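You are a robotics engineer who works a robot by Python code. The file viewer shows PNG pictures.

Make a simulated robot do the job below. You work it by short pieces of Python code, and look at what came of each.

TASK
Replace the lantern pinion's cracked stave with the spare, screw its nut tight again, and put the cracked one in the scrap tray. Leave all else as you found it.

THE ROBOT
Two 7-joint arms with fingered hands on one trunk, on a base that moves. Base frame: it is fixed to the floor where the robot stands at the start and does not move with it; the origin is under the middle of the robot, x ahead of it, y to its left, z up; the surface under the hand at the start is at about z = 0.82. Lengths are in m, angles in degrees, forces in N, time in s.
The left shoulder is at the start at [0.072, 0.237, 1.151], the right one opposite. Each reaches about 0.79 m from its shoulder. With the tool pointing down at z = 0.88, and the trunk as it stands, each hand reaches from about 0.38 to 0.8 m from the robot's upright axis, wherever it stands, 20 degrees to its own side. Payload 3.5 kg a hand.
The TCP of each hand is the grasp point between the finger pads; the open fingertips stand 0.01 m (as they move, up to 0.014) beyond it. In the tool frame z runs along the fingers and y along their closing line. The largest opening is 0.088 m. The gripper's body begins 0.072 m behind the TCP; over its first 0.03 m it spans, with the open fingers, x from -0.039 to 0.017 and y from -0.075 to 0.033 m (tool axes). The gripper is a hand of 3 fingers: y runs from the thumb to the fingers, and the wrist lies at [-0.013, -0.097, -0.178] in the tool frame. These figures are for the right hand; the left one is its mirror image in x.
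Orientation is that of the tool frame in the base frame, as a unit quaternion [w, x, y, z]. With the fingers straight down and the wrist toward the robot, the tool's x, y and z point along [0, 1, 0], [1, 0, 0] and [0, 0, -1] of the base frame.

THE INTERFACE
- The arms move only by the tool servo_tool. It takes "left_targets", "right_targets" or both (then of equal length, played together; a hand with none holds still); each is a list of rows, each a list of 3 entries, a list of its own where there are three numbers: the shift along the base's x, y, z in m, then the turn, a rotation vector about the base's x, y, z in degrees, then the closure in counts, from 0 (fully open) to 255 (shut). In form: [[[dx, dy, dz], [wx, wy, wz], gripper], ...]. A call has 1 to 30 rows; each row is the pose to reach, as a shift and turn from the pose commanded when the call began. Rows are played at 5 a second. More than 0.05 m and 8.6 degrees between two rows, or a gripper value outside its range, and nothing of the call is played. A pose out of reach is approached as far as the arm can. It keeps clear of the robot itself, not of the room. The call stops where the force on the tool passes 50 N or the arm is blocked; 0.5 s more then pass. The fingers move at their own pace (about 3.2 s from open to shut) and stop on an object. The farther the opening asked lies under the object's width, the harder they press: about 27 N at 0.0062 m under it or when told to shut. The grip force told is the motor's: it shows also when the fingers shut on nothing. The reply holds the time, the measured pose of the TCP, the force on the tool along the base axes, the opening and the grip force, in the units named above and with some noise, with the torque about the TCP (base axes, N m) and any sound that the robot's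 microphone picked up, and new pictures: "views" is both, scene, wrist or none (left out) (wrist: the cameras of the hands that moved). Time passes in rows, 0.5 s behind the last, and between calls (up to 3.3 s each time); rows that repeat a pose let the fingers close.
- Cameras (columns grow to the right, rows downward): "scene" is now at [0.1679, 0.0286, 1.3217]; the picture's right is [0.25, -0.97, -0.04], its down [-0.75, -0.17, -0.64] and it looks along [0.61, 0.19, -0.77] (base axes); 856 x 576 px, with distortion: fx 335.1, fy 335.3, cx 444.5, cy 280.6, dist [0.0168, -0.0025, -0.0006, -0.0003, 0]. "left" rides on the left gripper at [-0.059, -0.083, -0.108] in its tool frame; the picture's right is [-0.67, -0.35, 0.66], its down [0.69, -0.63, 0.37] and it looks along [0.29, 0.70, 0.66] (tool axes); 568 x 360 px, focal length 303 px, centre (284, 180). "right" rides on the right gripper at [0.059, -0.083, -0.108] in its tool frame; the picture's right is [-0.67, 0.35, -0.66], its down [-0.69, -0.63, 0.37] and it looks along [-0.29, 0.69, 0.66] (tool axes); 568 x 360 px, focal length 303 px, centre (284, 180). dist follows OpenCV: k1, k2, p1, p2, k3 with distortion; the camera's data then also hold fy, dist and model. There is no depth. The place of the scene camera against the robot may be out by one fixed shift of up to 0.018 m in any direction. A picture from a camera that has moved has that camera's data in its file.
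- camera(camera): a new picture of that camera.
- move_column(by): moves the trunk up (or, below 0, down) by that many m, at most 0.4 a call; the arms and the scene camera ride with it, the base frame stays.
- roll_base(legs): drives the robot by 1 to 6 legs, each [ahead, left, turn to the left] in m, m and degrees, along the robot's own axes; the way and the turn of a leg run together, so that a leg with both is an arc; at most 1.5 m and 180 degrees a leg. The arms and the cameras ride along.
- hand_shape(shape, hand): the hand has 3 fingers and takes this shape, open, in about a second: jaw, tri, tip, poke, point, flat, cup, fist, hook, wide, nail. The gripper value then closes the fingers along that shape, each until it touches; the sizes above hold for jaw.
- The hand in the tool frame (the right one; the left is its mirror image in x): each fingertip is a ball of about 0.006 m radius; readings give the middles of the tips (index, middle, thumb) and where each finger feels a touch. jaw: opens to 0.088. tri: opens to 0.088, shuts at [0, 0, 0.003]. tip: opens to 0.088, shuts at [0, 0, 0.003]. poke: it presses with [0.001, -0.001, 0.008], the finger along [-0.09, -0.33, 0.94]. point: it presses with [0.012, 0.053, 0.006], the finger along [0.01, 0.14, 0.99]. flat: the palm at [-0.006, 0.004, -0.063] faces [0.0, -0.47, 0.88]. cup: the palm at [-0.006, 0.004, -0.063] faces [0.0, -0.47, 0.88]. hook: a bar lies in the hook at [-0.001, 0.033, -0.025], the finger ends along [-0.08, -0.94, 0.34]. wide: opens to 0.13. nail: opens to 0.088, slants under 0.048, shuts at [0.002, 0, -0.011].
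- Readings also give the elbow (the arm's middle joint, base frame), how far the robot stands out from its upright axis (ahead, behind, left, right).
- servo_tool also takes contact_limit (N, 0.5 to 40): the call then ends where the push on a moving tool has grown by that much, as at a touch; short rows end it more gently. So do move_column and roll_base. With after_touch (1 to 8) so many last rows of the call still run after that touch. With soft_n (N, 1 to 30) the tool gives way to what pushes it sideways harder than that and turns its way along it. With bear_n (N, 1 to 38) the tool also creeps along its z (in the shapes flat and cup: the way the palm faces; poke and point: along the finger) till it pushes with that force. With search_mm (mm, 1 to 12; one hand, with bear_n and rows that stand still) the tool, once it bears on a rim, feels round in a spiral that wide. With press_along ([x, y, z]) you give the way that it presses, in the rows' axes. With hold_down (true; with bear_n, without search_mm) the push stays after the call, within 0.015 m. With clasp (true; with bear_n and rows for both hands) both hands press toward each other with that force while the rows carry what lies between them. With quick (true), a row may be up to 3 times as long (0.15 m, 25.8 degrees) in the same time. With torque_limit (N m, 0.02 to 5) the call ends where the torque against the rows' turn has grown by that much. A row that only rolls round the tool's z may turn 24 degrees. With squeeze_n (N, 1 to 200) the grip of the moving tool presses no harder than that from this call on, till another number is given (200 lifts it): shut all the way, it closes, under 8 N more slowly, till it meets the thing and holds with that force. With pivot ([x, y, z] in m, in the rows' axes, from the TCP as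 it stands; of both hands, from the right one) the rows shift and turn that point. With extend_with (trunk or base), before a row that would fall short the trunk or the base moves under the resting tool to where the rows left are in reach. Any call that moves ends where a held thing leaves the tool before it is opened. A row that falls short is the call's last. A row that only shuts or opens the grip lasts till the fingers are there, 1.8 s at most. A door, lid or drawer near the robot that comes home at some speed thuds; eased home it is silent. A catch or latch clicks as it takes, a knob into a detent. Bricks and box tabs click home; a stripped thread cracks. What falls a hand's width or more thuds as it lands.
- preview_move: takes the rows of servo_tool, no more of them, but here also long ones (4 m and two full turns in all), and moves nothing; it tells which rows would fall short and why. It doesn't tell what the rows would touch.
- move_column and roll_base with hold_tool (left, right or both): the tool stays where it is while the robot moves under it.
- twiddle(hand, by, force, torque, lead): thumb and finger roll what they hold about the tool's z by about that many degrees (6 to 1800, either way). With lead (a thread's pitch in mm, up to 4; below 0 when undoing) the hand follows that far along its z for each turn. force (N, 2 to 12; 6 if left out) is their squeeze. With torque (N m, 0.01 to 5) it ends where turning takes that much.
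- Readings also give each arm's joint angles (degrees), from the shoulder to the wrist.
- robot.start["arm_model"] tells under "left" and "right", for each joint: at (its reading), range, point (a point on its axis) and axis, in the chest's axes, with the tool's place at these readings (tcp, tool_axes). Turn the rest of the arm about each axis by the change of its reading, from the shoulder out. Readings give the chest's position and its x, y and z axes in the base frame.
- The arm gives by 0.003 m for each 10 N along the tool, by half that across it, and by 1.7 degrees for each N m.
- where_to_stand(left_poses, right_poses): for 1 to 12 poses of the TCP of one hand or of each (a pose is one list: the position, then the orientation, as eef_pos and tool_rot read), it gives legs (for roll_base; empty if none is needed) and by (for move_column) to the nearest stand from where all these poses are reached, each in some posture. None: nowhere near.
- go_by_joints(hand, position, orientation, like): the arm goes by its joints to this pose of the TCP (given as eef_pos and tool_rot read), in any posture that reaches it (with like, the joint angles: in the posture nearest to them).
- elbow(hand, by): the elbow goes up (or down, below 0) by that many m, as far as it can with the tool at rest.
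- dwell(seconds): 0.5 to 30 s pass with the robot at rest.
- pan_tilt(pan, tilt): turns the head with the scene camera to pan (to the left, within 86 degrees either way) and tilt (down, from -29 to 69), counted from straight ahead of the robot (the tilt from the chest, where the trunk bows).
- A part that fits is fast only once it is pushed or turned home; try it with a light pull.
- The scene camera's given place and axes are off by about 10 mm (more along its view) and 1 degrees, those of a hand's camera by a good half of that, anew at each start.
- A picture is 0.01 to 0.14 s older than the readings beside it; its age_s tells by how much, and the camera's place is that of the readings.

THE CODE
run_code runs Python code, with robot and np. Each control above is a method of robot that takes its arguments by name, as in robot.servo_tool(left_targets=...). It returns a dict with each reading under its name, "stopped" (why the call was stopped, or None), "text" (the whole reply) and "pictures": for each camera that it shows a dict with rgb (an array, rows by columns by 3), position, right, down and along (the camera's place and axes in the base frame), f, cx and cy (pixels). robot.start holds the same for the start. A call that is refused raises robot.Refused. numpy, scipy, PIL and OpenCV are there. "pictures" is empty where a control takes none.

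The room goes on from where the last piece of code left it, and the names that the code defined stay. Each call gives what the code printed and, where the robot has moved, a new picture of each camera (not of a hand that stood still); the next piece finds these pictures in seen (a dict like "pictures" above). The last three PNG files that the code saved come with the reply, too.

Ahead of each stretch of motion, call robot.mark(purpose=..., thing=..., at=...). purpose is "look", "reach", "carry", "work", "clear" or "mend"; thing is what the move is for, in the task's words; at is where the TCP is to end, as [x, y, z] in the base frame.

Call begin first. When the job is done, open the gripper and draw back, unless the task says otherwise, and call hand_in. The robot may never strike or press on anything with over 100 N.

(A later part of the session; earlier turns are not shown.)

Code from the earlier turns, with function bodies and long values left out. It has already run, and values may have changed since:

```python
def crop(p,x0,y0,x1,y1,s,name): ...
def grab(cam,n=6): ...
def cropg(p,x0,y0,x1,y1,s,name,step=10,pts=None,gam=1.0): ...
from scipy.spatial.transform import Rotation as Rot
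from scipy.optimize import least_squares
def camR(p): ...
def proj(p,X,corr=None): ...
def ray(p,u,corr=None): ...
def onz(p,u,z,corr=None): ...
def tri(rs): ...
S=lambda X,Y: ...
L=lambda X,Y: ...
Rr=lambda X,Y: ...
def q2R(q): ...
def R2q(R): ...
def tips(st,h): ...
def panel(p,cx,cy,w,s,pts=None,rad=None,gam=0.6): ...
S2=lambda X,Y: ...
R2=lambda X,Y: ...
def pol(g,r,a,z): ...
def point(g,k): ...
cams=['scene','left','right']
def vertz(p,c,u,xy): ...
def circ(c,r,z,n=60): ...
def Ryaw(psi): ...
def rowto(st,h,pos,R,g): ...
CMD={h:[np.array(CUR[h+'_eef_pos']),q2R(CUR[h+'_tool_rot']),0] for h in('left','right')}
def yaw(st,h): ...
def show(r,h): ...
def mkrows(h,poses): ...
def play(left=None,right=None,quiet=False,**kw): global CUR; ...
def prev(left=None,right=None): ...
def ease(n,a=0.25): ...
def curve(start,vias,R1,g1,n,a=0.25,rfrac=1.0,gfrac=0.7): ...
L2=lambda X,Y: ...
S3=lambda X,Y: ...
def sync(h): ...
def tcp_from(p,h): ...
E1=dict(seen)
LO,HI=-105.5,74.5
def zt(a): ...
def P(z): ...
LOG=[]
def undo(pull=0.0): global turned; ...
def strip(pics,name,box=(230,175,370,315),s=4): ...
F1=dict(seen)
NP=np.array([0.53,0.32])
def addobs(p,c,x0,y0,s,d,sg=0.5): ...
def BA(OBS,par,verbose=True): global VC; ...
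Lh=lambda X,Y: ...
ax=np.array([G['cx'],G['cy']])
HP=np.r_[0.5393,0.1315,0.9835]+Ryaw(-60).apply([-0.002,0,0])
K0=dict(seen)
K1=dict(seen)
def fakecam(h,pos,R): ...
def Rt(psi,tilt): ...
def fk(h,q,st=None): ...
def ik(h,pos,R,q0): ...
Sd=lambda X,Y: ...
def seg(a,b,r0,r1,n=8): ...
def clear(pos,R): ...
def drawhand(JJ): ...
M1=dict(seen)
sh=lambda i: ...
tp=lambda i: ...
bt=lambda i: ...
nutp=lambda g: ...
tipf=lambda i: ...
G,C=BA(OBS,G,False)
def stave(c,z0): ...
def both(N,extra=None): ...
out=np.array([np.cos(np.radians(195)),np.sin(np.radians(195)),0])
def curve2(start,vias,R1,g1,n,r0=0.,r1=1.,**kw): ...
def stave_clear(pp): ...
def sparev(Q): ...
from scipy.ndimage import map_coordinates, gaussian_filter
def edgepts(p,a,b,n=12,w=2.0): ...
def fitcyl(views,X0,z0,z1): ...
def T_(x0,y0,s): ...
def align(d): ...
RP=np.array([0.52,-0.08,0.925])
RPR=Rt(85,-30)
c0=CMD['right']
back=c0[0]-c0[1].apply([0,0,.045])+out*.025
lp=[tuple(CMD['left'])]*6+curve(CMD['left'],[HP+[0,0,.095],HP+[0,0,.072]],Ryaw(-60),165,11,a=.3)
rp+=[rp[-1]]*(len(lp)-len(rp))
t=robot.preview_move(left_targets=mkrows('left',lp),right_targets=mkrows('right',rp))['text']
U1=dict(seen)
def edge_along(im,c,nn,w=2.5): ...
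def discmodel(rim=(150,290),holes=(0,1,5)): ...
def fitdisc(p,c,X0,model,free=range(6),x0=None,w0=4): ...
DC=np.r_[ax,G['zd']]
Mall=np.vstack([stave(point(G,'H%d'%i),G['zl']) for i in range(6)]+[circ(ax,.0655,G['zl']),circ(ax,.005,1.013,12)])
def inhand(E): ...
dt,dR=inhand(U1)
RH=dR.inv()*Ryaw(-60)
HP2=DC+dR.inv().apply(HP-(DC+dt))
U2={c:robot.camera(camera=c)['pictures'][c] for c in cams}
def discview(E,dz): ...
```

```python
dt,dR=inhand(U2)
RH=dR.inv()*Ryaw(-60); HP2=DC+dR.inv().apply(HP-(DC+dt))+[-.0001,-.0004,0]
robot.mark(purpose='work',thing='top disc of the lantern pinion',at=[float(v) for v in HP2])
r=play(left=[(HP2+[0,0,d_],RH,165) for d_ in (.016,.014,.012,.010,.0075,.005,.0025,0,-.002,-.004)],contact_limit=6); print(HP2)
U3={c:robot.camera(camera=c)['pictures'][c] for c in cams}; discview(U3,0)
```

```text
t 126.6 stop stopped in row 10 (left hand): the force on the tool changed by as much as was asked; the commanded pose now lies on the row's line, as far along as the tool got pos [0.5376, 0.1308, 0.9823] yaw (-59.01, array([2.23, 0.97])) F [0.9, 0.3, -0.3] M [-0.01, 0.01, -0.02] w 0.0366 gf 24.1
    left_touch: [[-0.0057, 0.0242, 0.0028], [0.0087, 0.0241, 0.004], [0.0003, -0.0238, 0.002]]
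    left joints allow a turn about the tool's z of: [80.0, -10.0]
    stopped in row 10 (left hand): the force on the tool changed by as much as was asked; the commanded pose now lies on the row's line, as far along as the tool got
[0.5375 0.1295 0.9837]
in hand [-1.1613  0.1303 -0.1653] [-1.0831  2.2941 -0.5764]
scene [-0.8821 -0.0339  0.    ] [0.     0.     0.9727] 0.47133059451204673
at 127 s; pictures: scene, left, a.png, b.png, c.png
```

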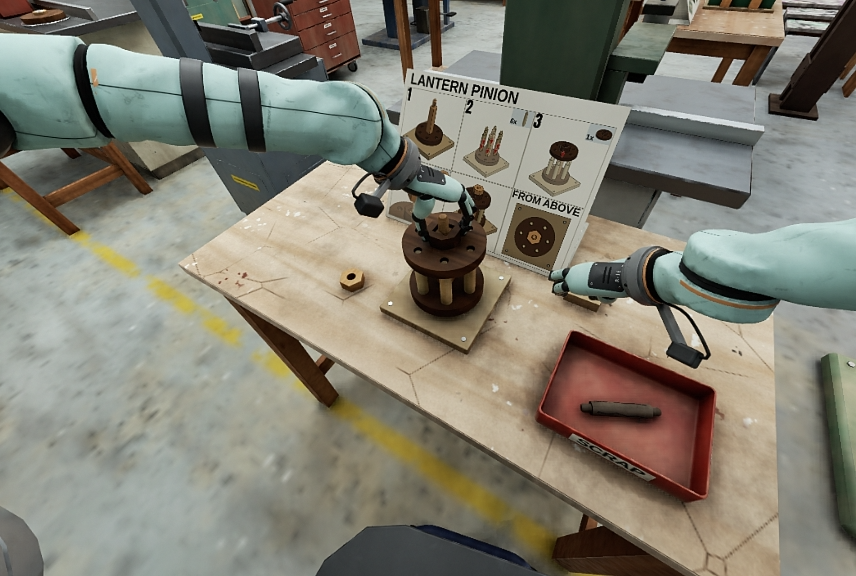

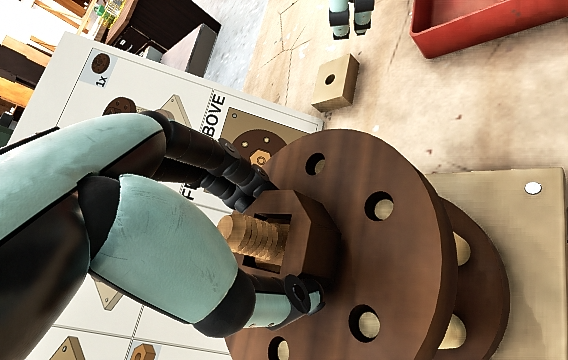

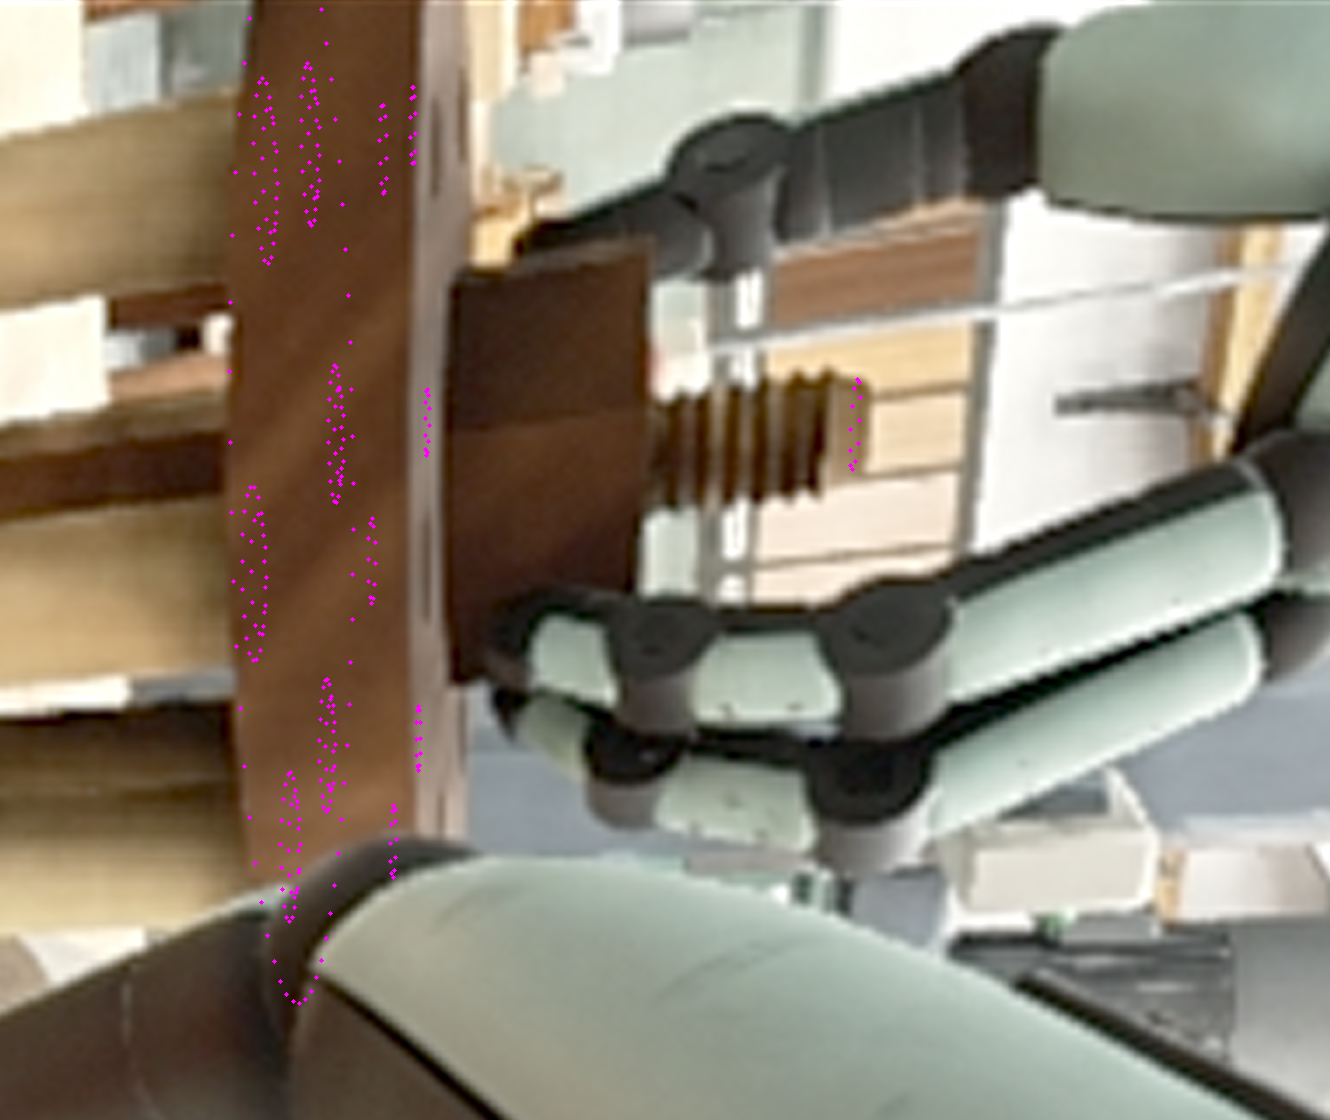

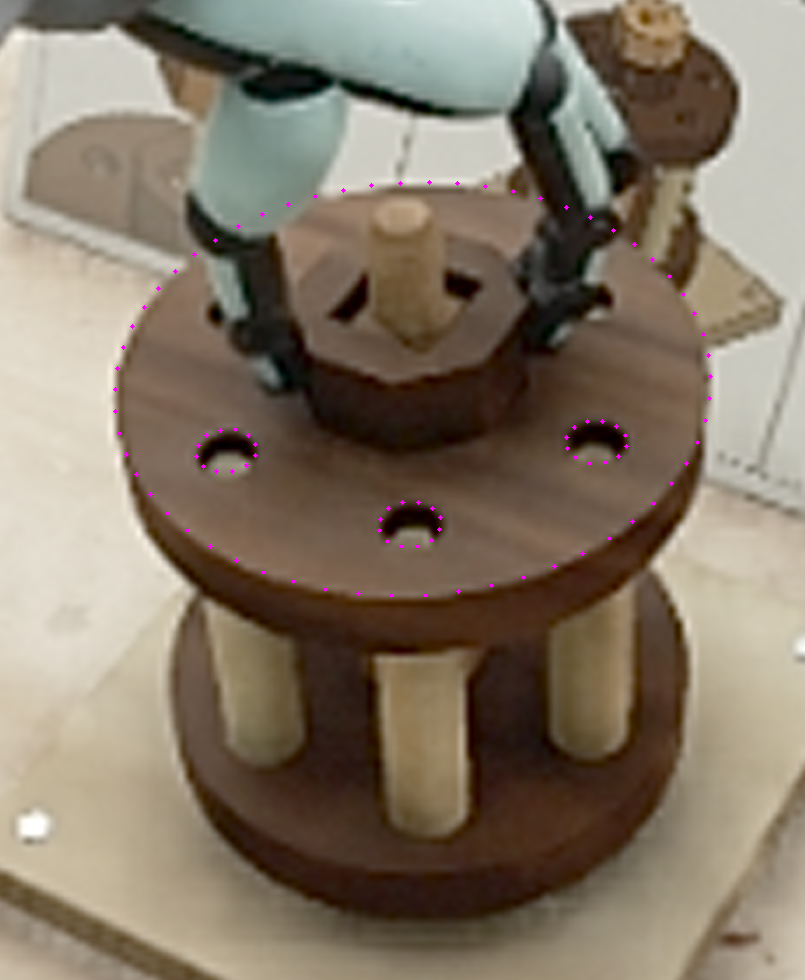

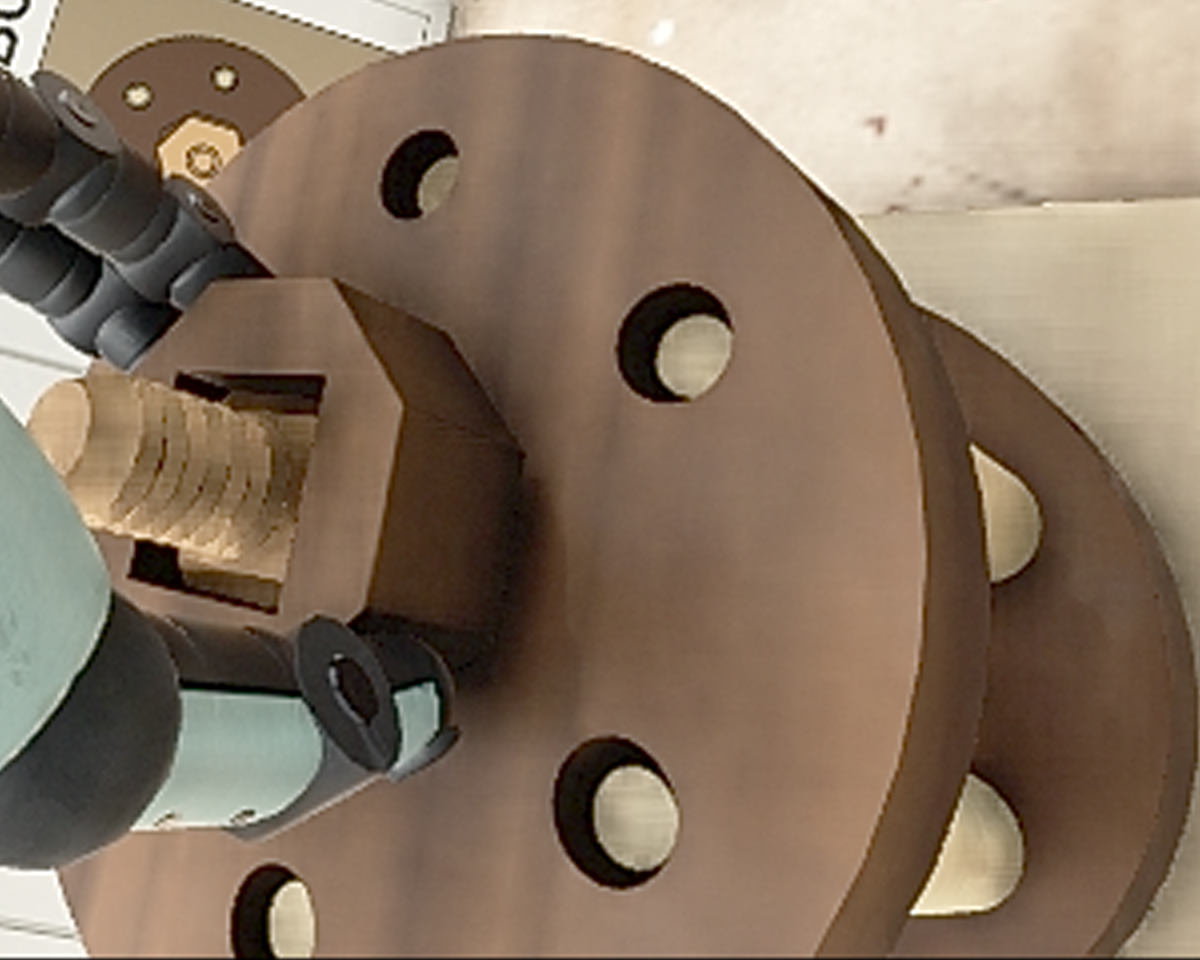

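```python
CMD['left']=[np.r_[HP2[:2],0.9828],RH,165]
robot.mark(purpose='clear',thing='top disc of the lantern pinion',at=[float(v) for v in HP2])
r=play(left=[(CMD['left'][0],RH,75)],quiet=True)
NG=np.r_[NP,0.8355]
pp=curve2(CMD['left'],[[HP[0],HP[1],1.06],[HP[0],HP[1]+.02,1.06],[NP[0],NP[1],1.055],NG+[0,0,.035]],Ryaw(-15),70,18,r0=.2,r1=.9,a=0.3)
print(np.array([p[0] for p in pp]))
t=robot.preview_move(left_targets=mkrows('left',pp+[(NG,Ryaw(-15),70)]))['text']; print(t)
if t.startswith('every'):
    robot.mark(purpose='reach',thing='nut',at=[float(v) for v in NG])
    r=play(left=pp)
    W1=robot.camera(camera='left')['pictures']['left']
    hexm=lambda c,a,z:np.array([[c[0]+.0241*np.cos(np.radians(a+30+60*i)),c[1]+.0241*np.sin(np.radians(a+30+60*i)),z] for i in range(6)]+[[c[0],c[1],z]])
    cropg(W1,220,160,420,340,6,'a.png',gam=0.8,pts=proj(W1,hexm(NP,-15,G['zt']+.0185),C['left']),step=0)
```

```text
[[0.5375 0.1296 0.9858]
 [0.5375 0.1297 0.9949]
 [0.5375 0.1299 1.0101]
 [0.5375 0.1303 1.0313]
 [0.5376 0.1361 1.0576]
 [0.5367 0.1679 1.0594]
 [0.5353 0.2006 1.0585]
 [0.5339 0.2333 1.0576]
 [0.5324 0.2655 1.053 ]
 [0.5312 0.2939 1.0375]
 [0.5304 0.3121 1.0107]
 [0.53   0.3194 0.9789]
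 [0.53   0.32   0.9462]
 [0.53   0.32   0.919 ]
 [0.53   0.32   0.8978]
 [0.53   0.32   0.8826]
 [0.53   0.32   0.8735]
 [0.53   0.32   0.8705]]
every row is in reach
left fingertips at the last pose, as now bent (base frame): [[0.565, 0.307, 0.831], [0.569, 0.32, 0.831], [0.494, 0.331, 0.832]]
t 131.9 stop None pos [0.5305, 0.3221, 0.871] yaw (-15.11, array([-0.21,  0.27])) F [1.0, -0.7, -0.5] M [0.01, 0.01, -0.01] w 0.0634 gf 0.2
    left joints allow a turn about the tool's z of: [0.0, -90.0]
at 132 s; pictures: scene, left, a.png
```

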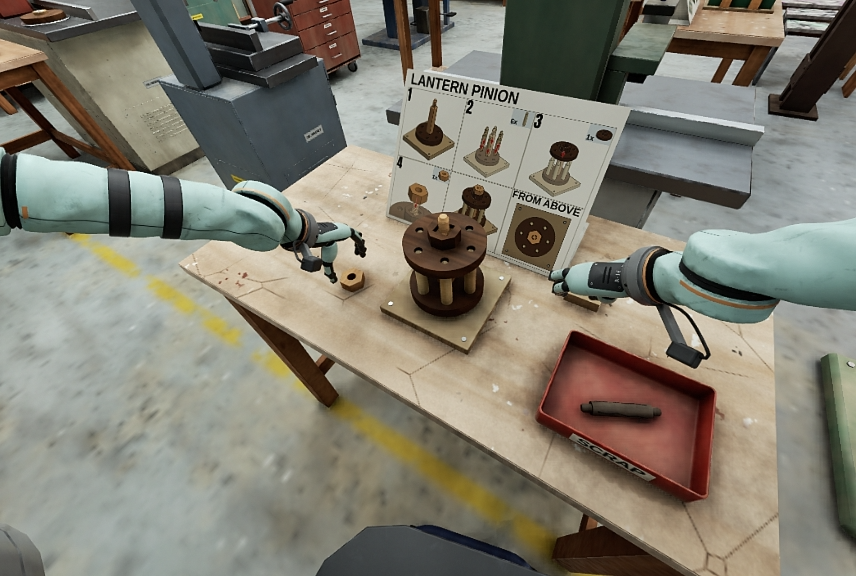

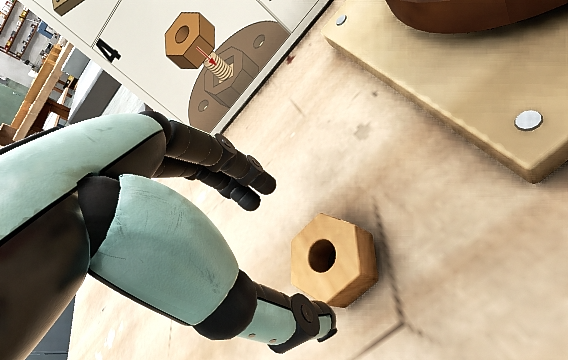

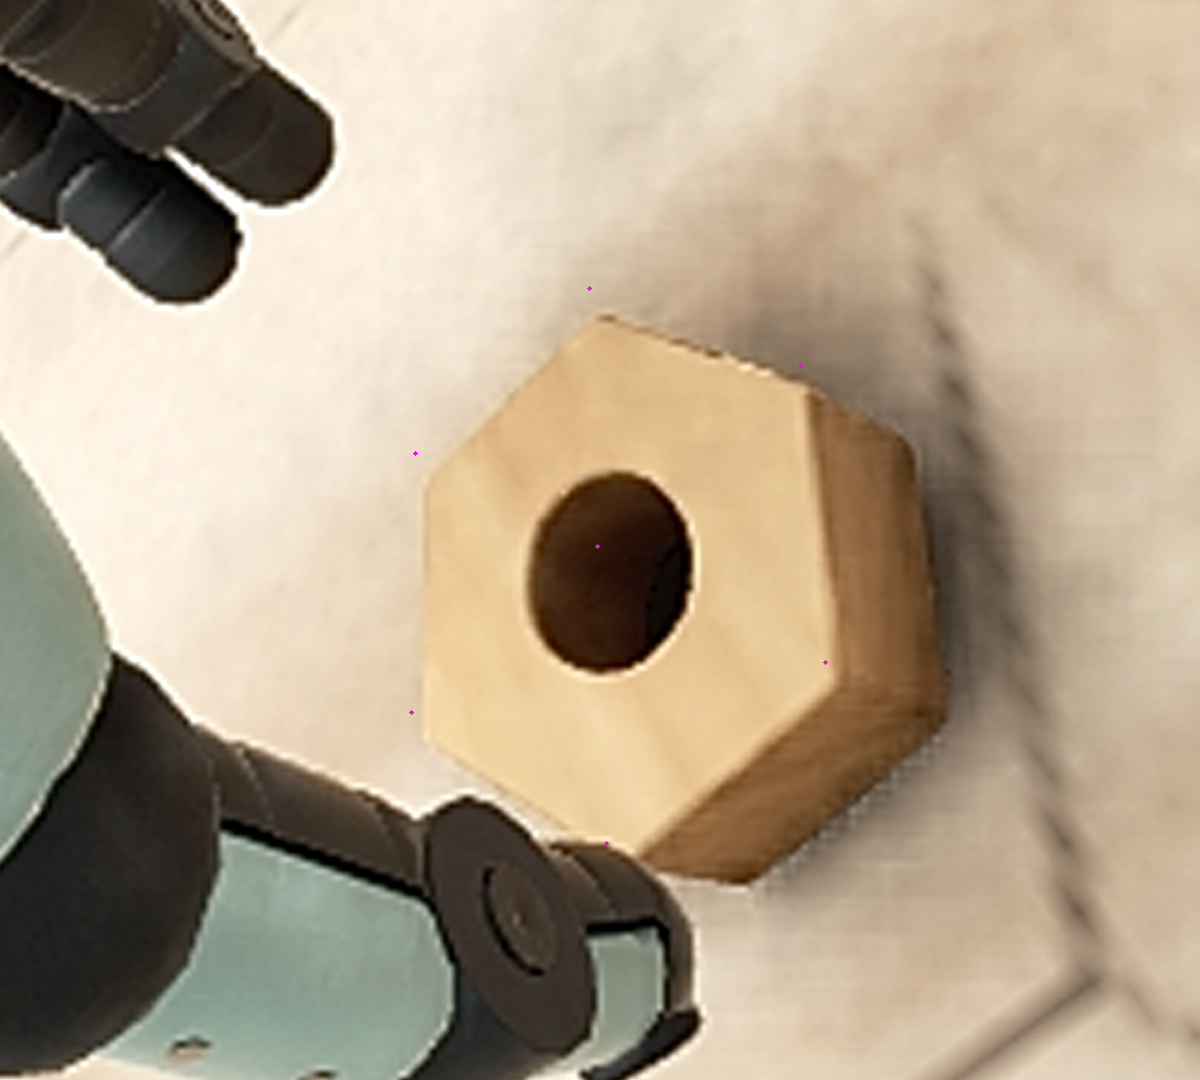

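```python
w_=T_(220,160,6)
Xc=np.array([onz(W1,w_(*u),G['zt']+.0185,C['left']) for u in [(600,315),(810,389),(837,683),(427,738),(427,482)]]); Xh=onz(W1,w_(611,571),G['zt']+.0185,C['left'])
cN=(Xc[1]+Xc[3]+Xc[2]+Xc[4])/4; pt=tcp_from(W1,'left')[0]; print(cN,Xh,pt,np.degrees(np.arctan2(*(Xc-cN)[:,1::-1].T))%60)
NG=np.r_[NP+(cN-pt)[:2],0.835]; print(NG)
pp=curve(CMD['left'],[NG],Ryaw(-15),85,5)+[(NG,Ryaw(-15),175)]
r=play(left=pp,squeeze_n=25)
W2=robot.camera(camera='left')['pictures']['left']
strip([F1['left'],E1['left'],W2],'a.png')
```

```text
[0.5274 0.3208 0.8397] [0.5274 0.3207 0.8397] [0.5313 0.3222 0.869 ] [15.402  15.8565 15.9731 15.9414 16.2332]
[0.5262 0.3186 0.835 ]
t 134.6 stop None pos [0.5263, 0.3205, 0.8341] yaw (-15.11, array([-0.21,  0.27])) F [0.5, 0.0, 0.2] M [-0.03, 0.02, 0.02] w 0.0326 gf 25.1
    left_touch: [[-0.0053, 0.0218, 0.0026], [0.0089, 0.02, 0.0026], [0.0012, -0.0226, 0.0027]]
    left joints allow a turn about the tool's z of: [0.0, -90.0]
at 135 s; pictures: scene, left, a.png
```

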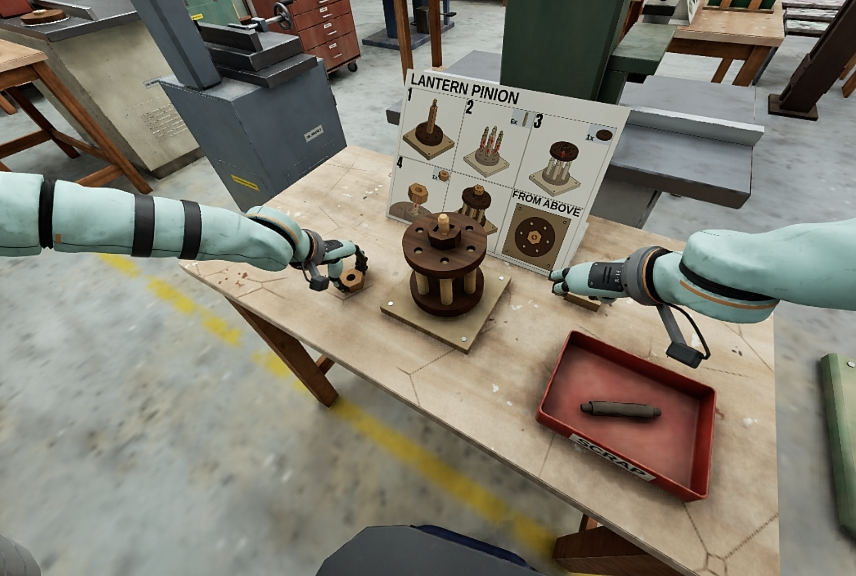

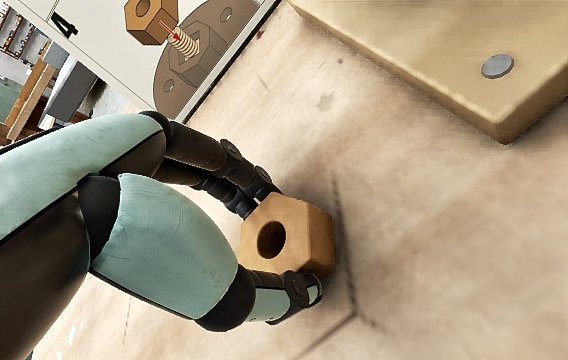

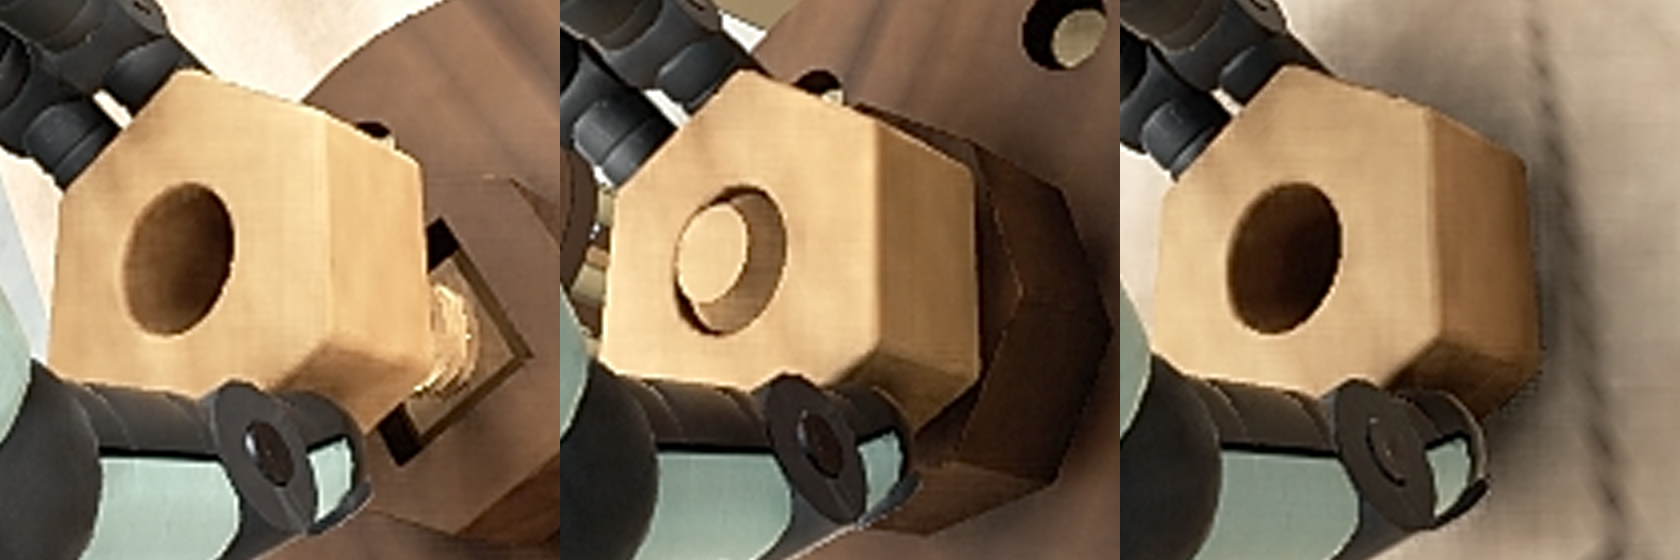

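```python
ax=np.array([0.5393,0.1313])
pp=curve2(CMD['left'],[[NG[0],NG[1],1.07],[ax[0],ax[1]+.004,1.065],P(1.033)],Ryaw(HI),175,18,r0=.08,r1=.95,a=0.3)
print(np.array([p[0] for p in pp[6:]]))
t=robot.preview_move(left_targets=mkrows('left',pp+[(P(1.017),Ryaw(HI),175)]+[(P(1.017),Ryaw(HI-180*e),175) for e in ease(10,.2)]))['text']; print(t)
if t.startswith('every'):
    robot.mark(purpose='carry',thing='nut',at=[float(ax[0]),float(ax[1]),1.017])
    r=play(left=pp); print(r['left_joint angles'])
    W3={c:robot.camera(camera=c)['pictures'][c] for c in cams}
    def nutview(W,z):
        M_=np.vstack([hexm(ax,HI,z),hexm(ax,HI,z-.0185),circ(ax,.005,1.0135,12)])
        cropg(W['right'],420,5,540,115,10,'a.png',gam=0.7,pts=proj(W['right'],M_,C['right']),step=0)
        cropg(W['scene'],410,180,480,250,14,'b.png',gam=0.7,pts=proj(W['scene'],M_,C['scene']),step=0)
        strip([F1['left'],W['left']],'c.png',box=(230,170,400,330),s=4.5)
    nutview(W3,1.0385)
```

```text
[[0.5262 0.3179 0.9722]
 [0.5266 0.3129 1.0035]
 [0.5274 0.3008 1.0328]
 [0.529  0.2789 1.0554]
 [0.5311 0.2492 1.0661]
 [0.5334 0.2176 1.0672]
 [0.5357 0.186  1.0653]
 [0.5375 0.1597 1.062 ]
 [0.5389 0.1401 1.0562]
 [0.5393 0.1328 1.0447]
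 [0.5393 0.1317 1.0359]
 [0.5393 0.1313 1.033 ]]
every row is in reach
left fingertips at the last pose, as now bent (base frame): [[0.529, 0.11, 1.014], [0.542, 0.108, 1.014], [0.546, 0.156, 1.014]]
t 138.6 stop None pos [0.5383, 0.1324, 1.0337] yaw (74.6, array([-0.39, -0.29])) F [0.0, -0.4, -0.9] M [-0.02, 0.02, 0.02] w 0.0323 gf 19.8
    left_touch: [[-0.0068, 0.0195, 0.003], [0.0085, 0.0202, 0.0026], [-0.0002, -0.0223, 0.0018]]
    left joints allow a turn about the tool's z of: [200.0, -20.0]
[129.3, 36.6, -116.8, 86.5, 139.0, -109.5, 172.4]
at 139 s; pictures: scene, left, a.png, b.png, c.png
```

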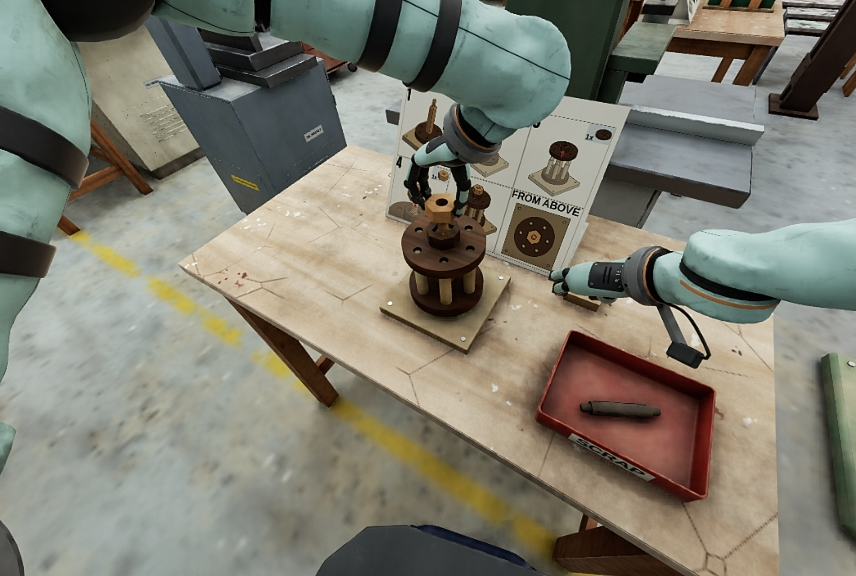

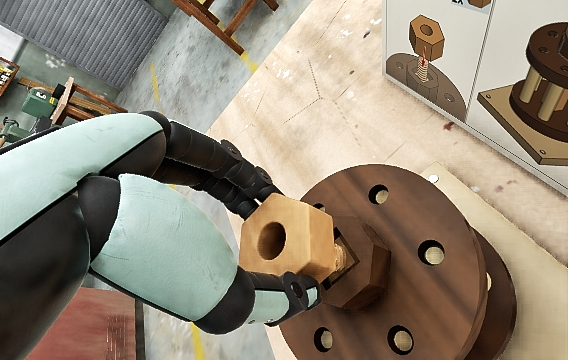

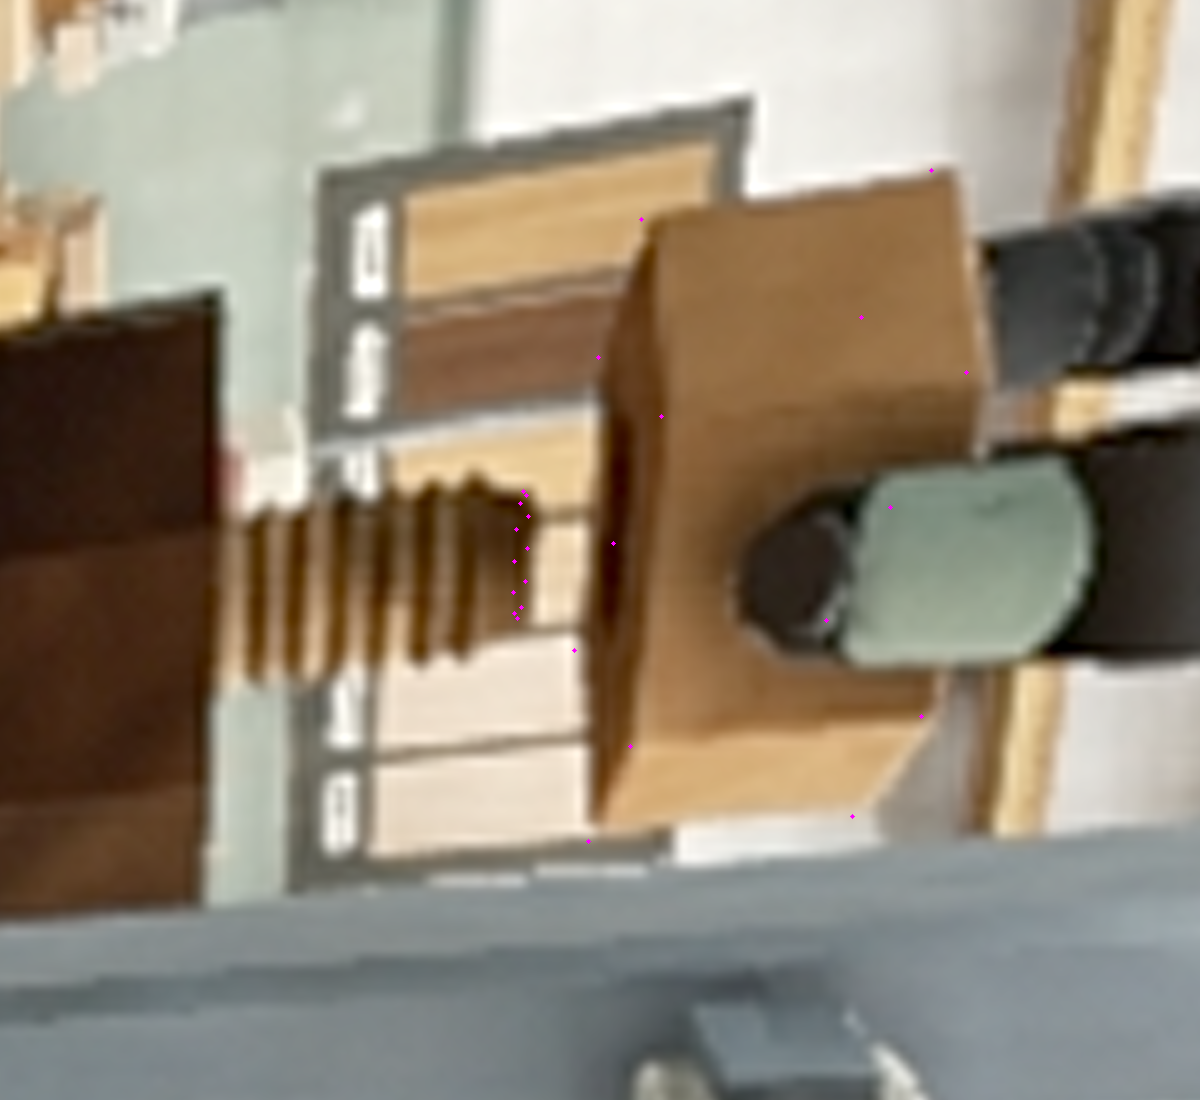

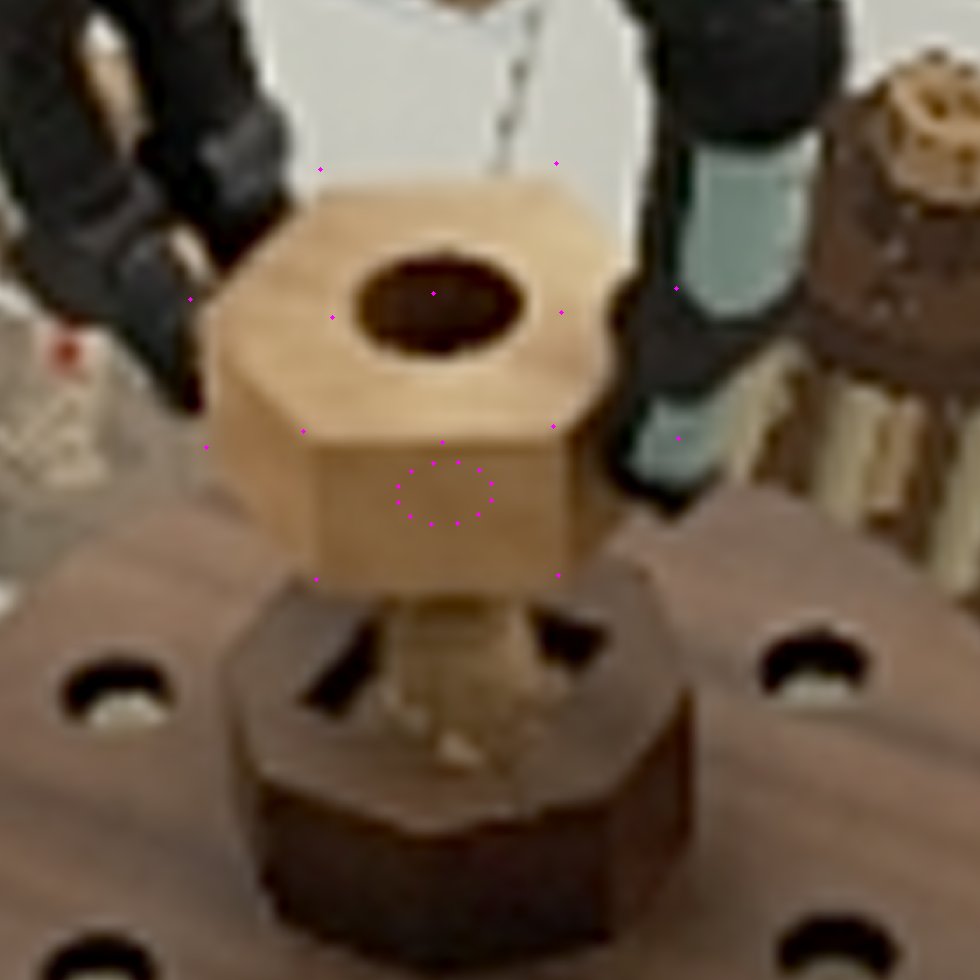

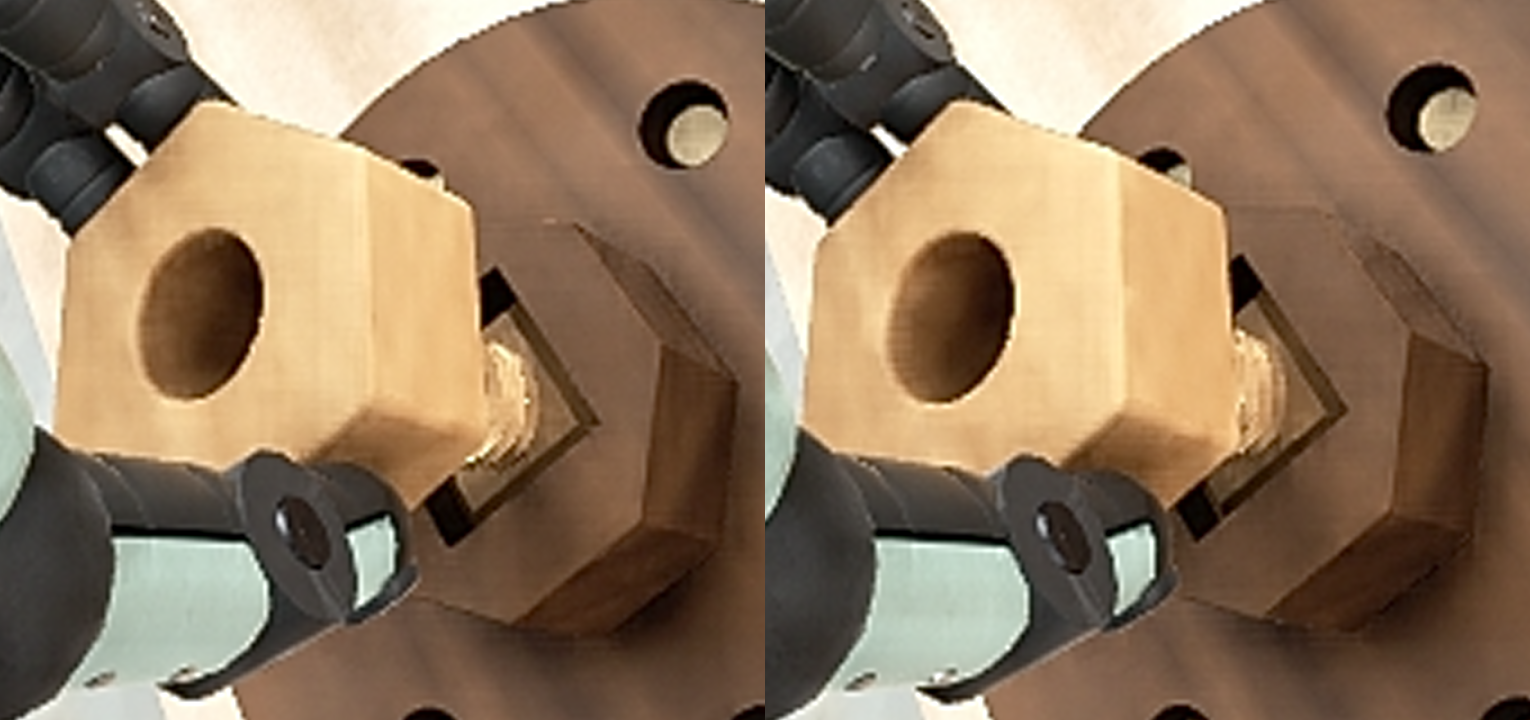

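```python
ax1=ax+[0.0008,0.0]
r=play(left=[(np.r_[ax1,z],Ryaw(HI),175) for z in (1.031,1.028,1.025,1.022,1.020,1.018,1.016,1.014,1.012)],contact_limit=4)
W4={c:robot.camera(camera=c)['pictures'][c] for c in cams}; nutview(W4,G['zn']+.012)
strip([LOG[-2][1]['pictures']['left'],LOG[-1][1]['pictures']['left'],W4['left']],'c.png',box=(235,175,375,315))
```

```text
t 140.8 stop stopped in row 9 (left hand): the force on the tool changed by as much as was asked; the commanded pose now lies on the row's line, as far along as the tool got pos [0.5406, 0.1336, 1.0155] yaw (74.71, array([-0.26, -0.2 ])) F [0.6, 1.1, -1.2] M [0.05, 0.0, 0.02] w 0.0327 gf 19.6
    left_touch: [[-0.006, 0.0206, 0.0022], [0.009, 0.0208, 0.003], [0.0001, -0.0223, 0.0018]]
    left joints allow a turn about the tool's z of: [200.0, -20.0]
    stopped in row 9 (left hand): the force on the tool changed by as much as was asked; the commanded pose now lies on the row's line, as far along as the tool got
at 141 s; pictures: scene, left, a.png, b.png, c.png
```

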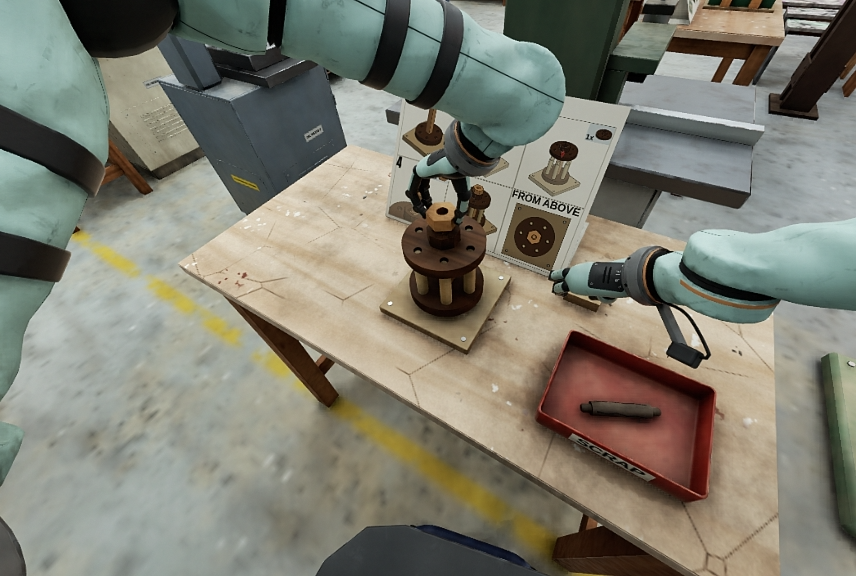

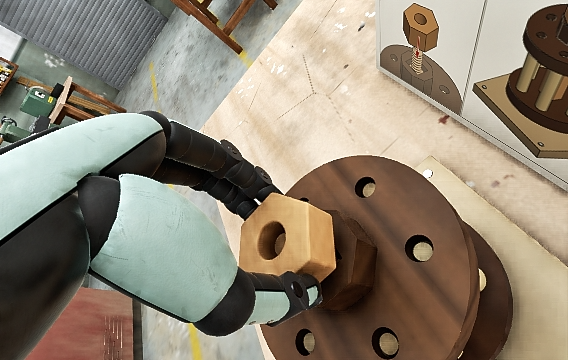

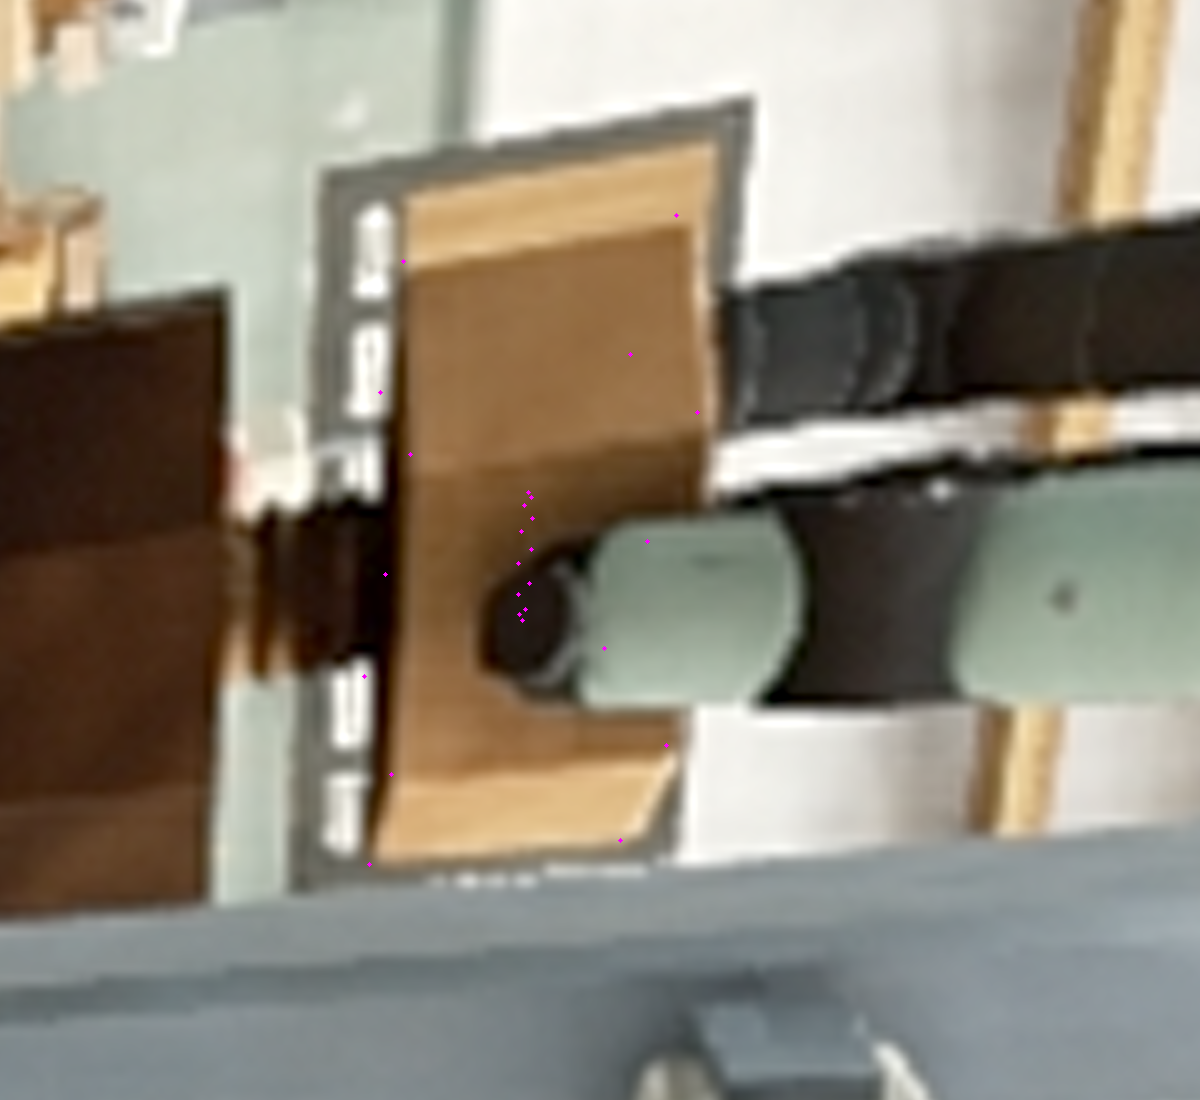

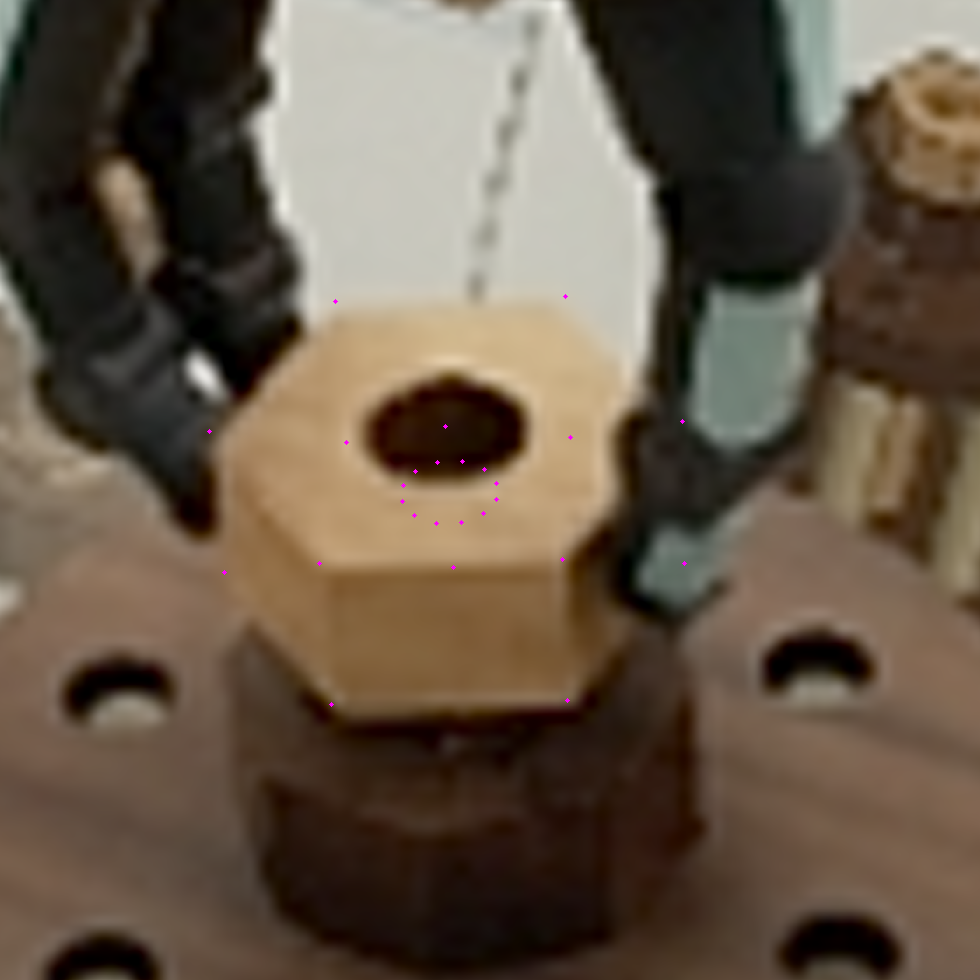

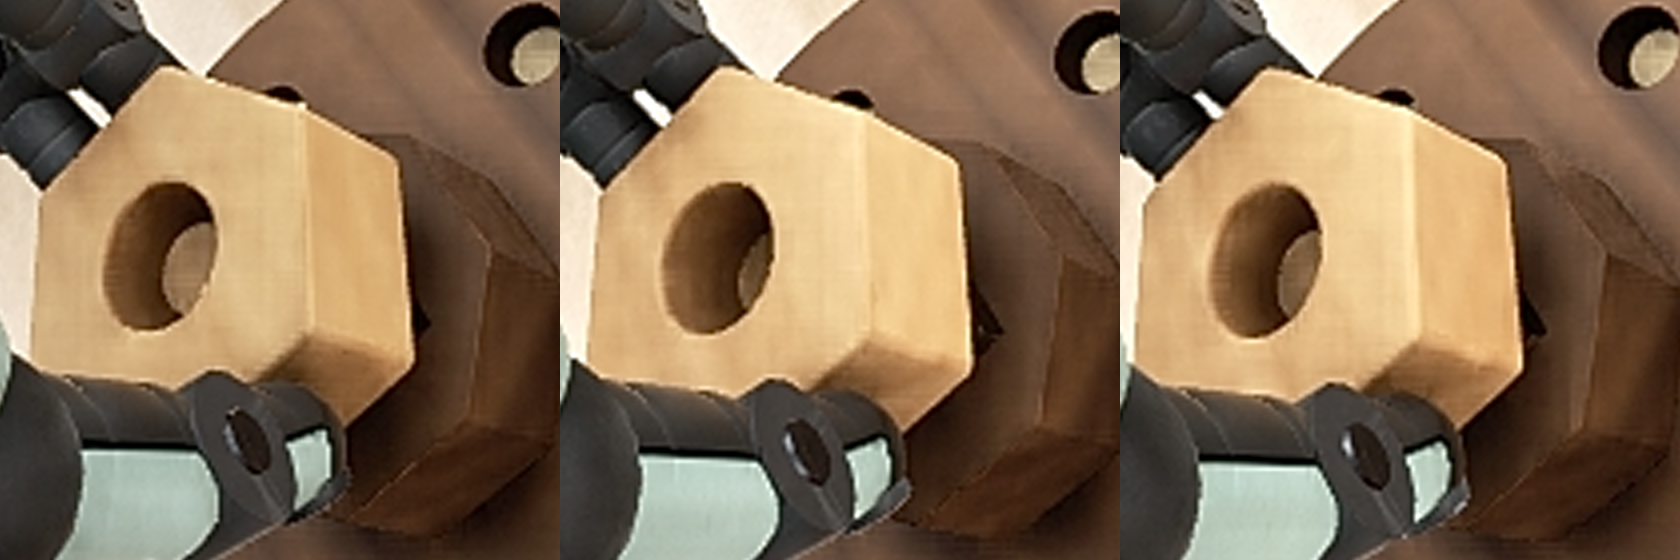

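```python
CMD['left']=[np.r_[ax1,1.0157],Ryaw(HI),175]
robot.mark(purpose='work',thing='nut',at=[float(ax[0]),float(ax[1]),1.005])
pp=[(np.r_[ax1,1.0143],Ryaw(HI-1),175)]+[(np.r_[ax1+(ax-ax1)*e,1.0143-.0015*e],Ryaw(HI-1-179*e),175) for e in ease(13,.25)]
r=play(left=pp,torque_limit=0.4)
W5={c:robot.camera(camera=c)['pictures'][c] for c in cams}; nutview(W5,G['zn']+.0105)
strip([LOG[-2][1]['pictures']['left'],W4['left'],W5['left']],'c.png',box=(235,175,375,315))
```

```text
t 144.0 stop None pos [0.5386, 0.1318, 1.0144] yaw (-105.4, array([ 0.1 , -0.13])) F [-3.1, -1.6, 2.6] M [0.03, -0.01, 0.04] w 0.0322 gf 20.6
    left_touch: [[-0.004, 0.021, 0.0035], [0.0089, 0.0192, 0.0039], [0.0003, -0.0219, 0.001]]
    left joints allow a turn about the tool's z of: [20.0, -200.0]
at 144 s; pictures: scene, left, a.png, b.png, c.png
```

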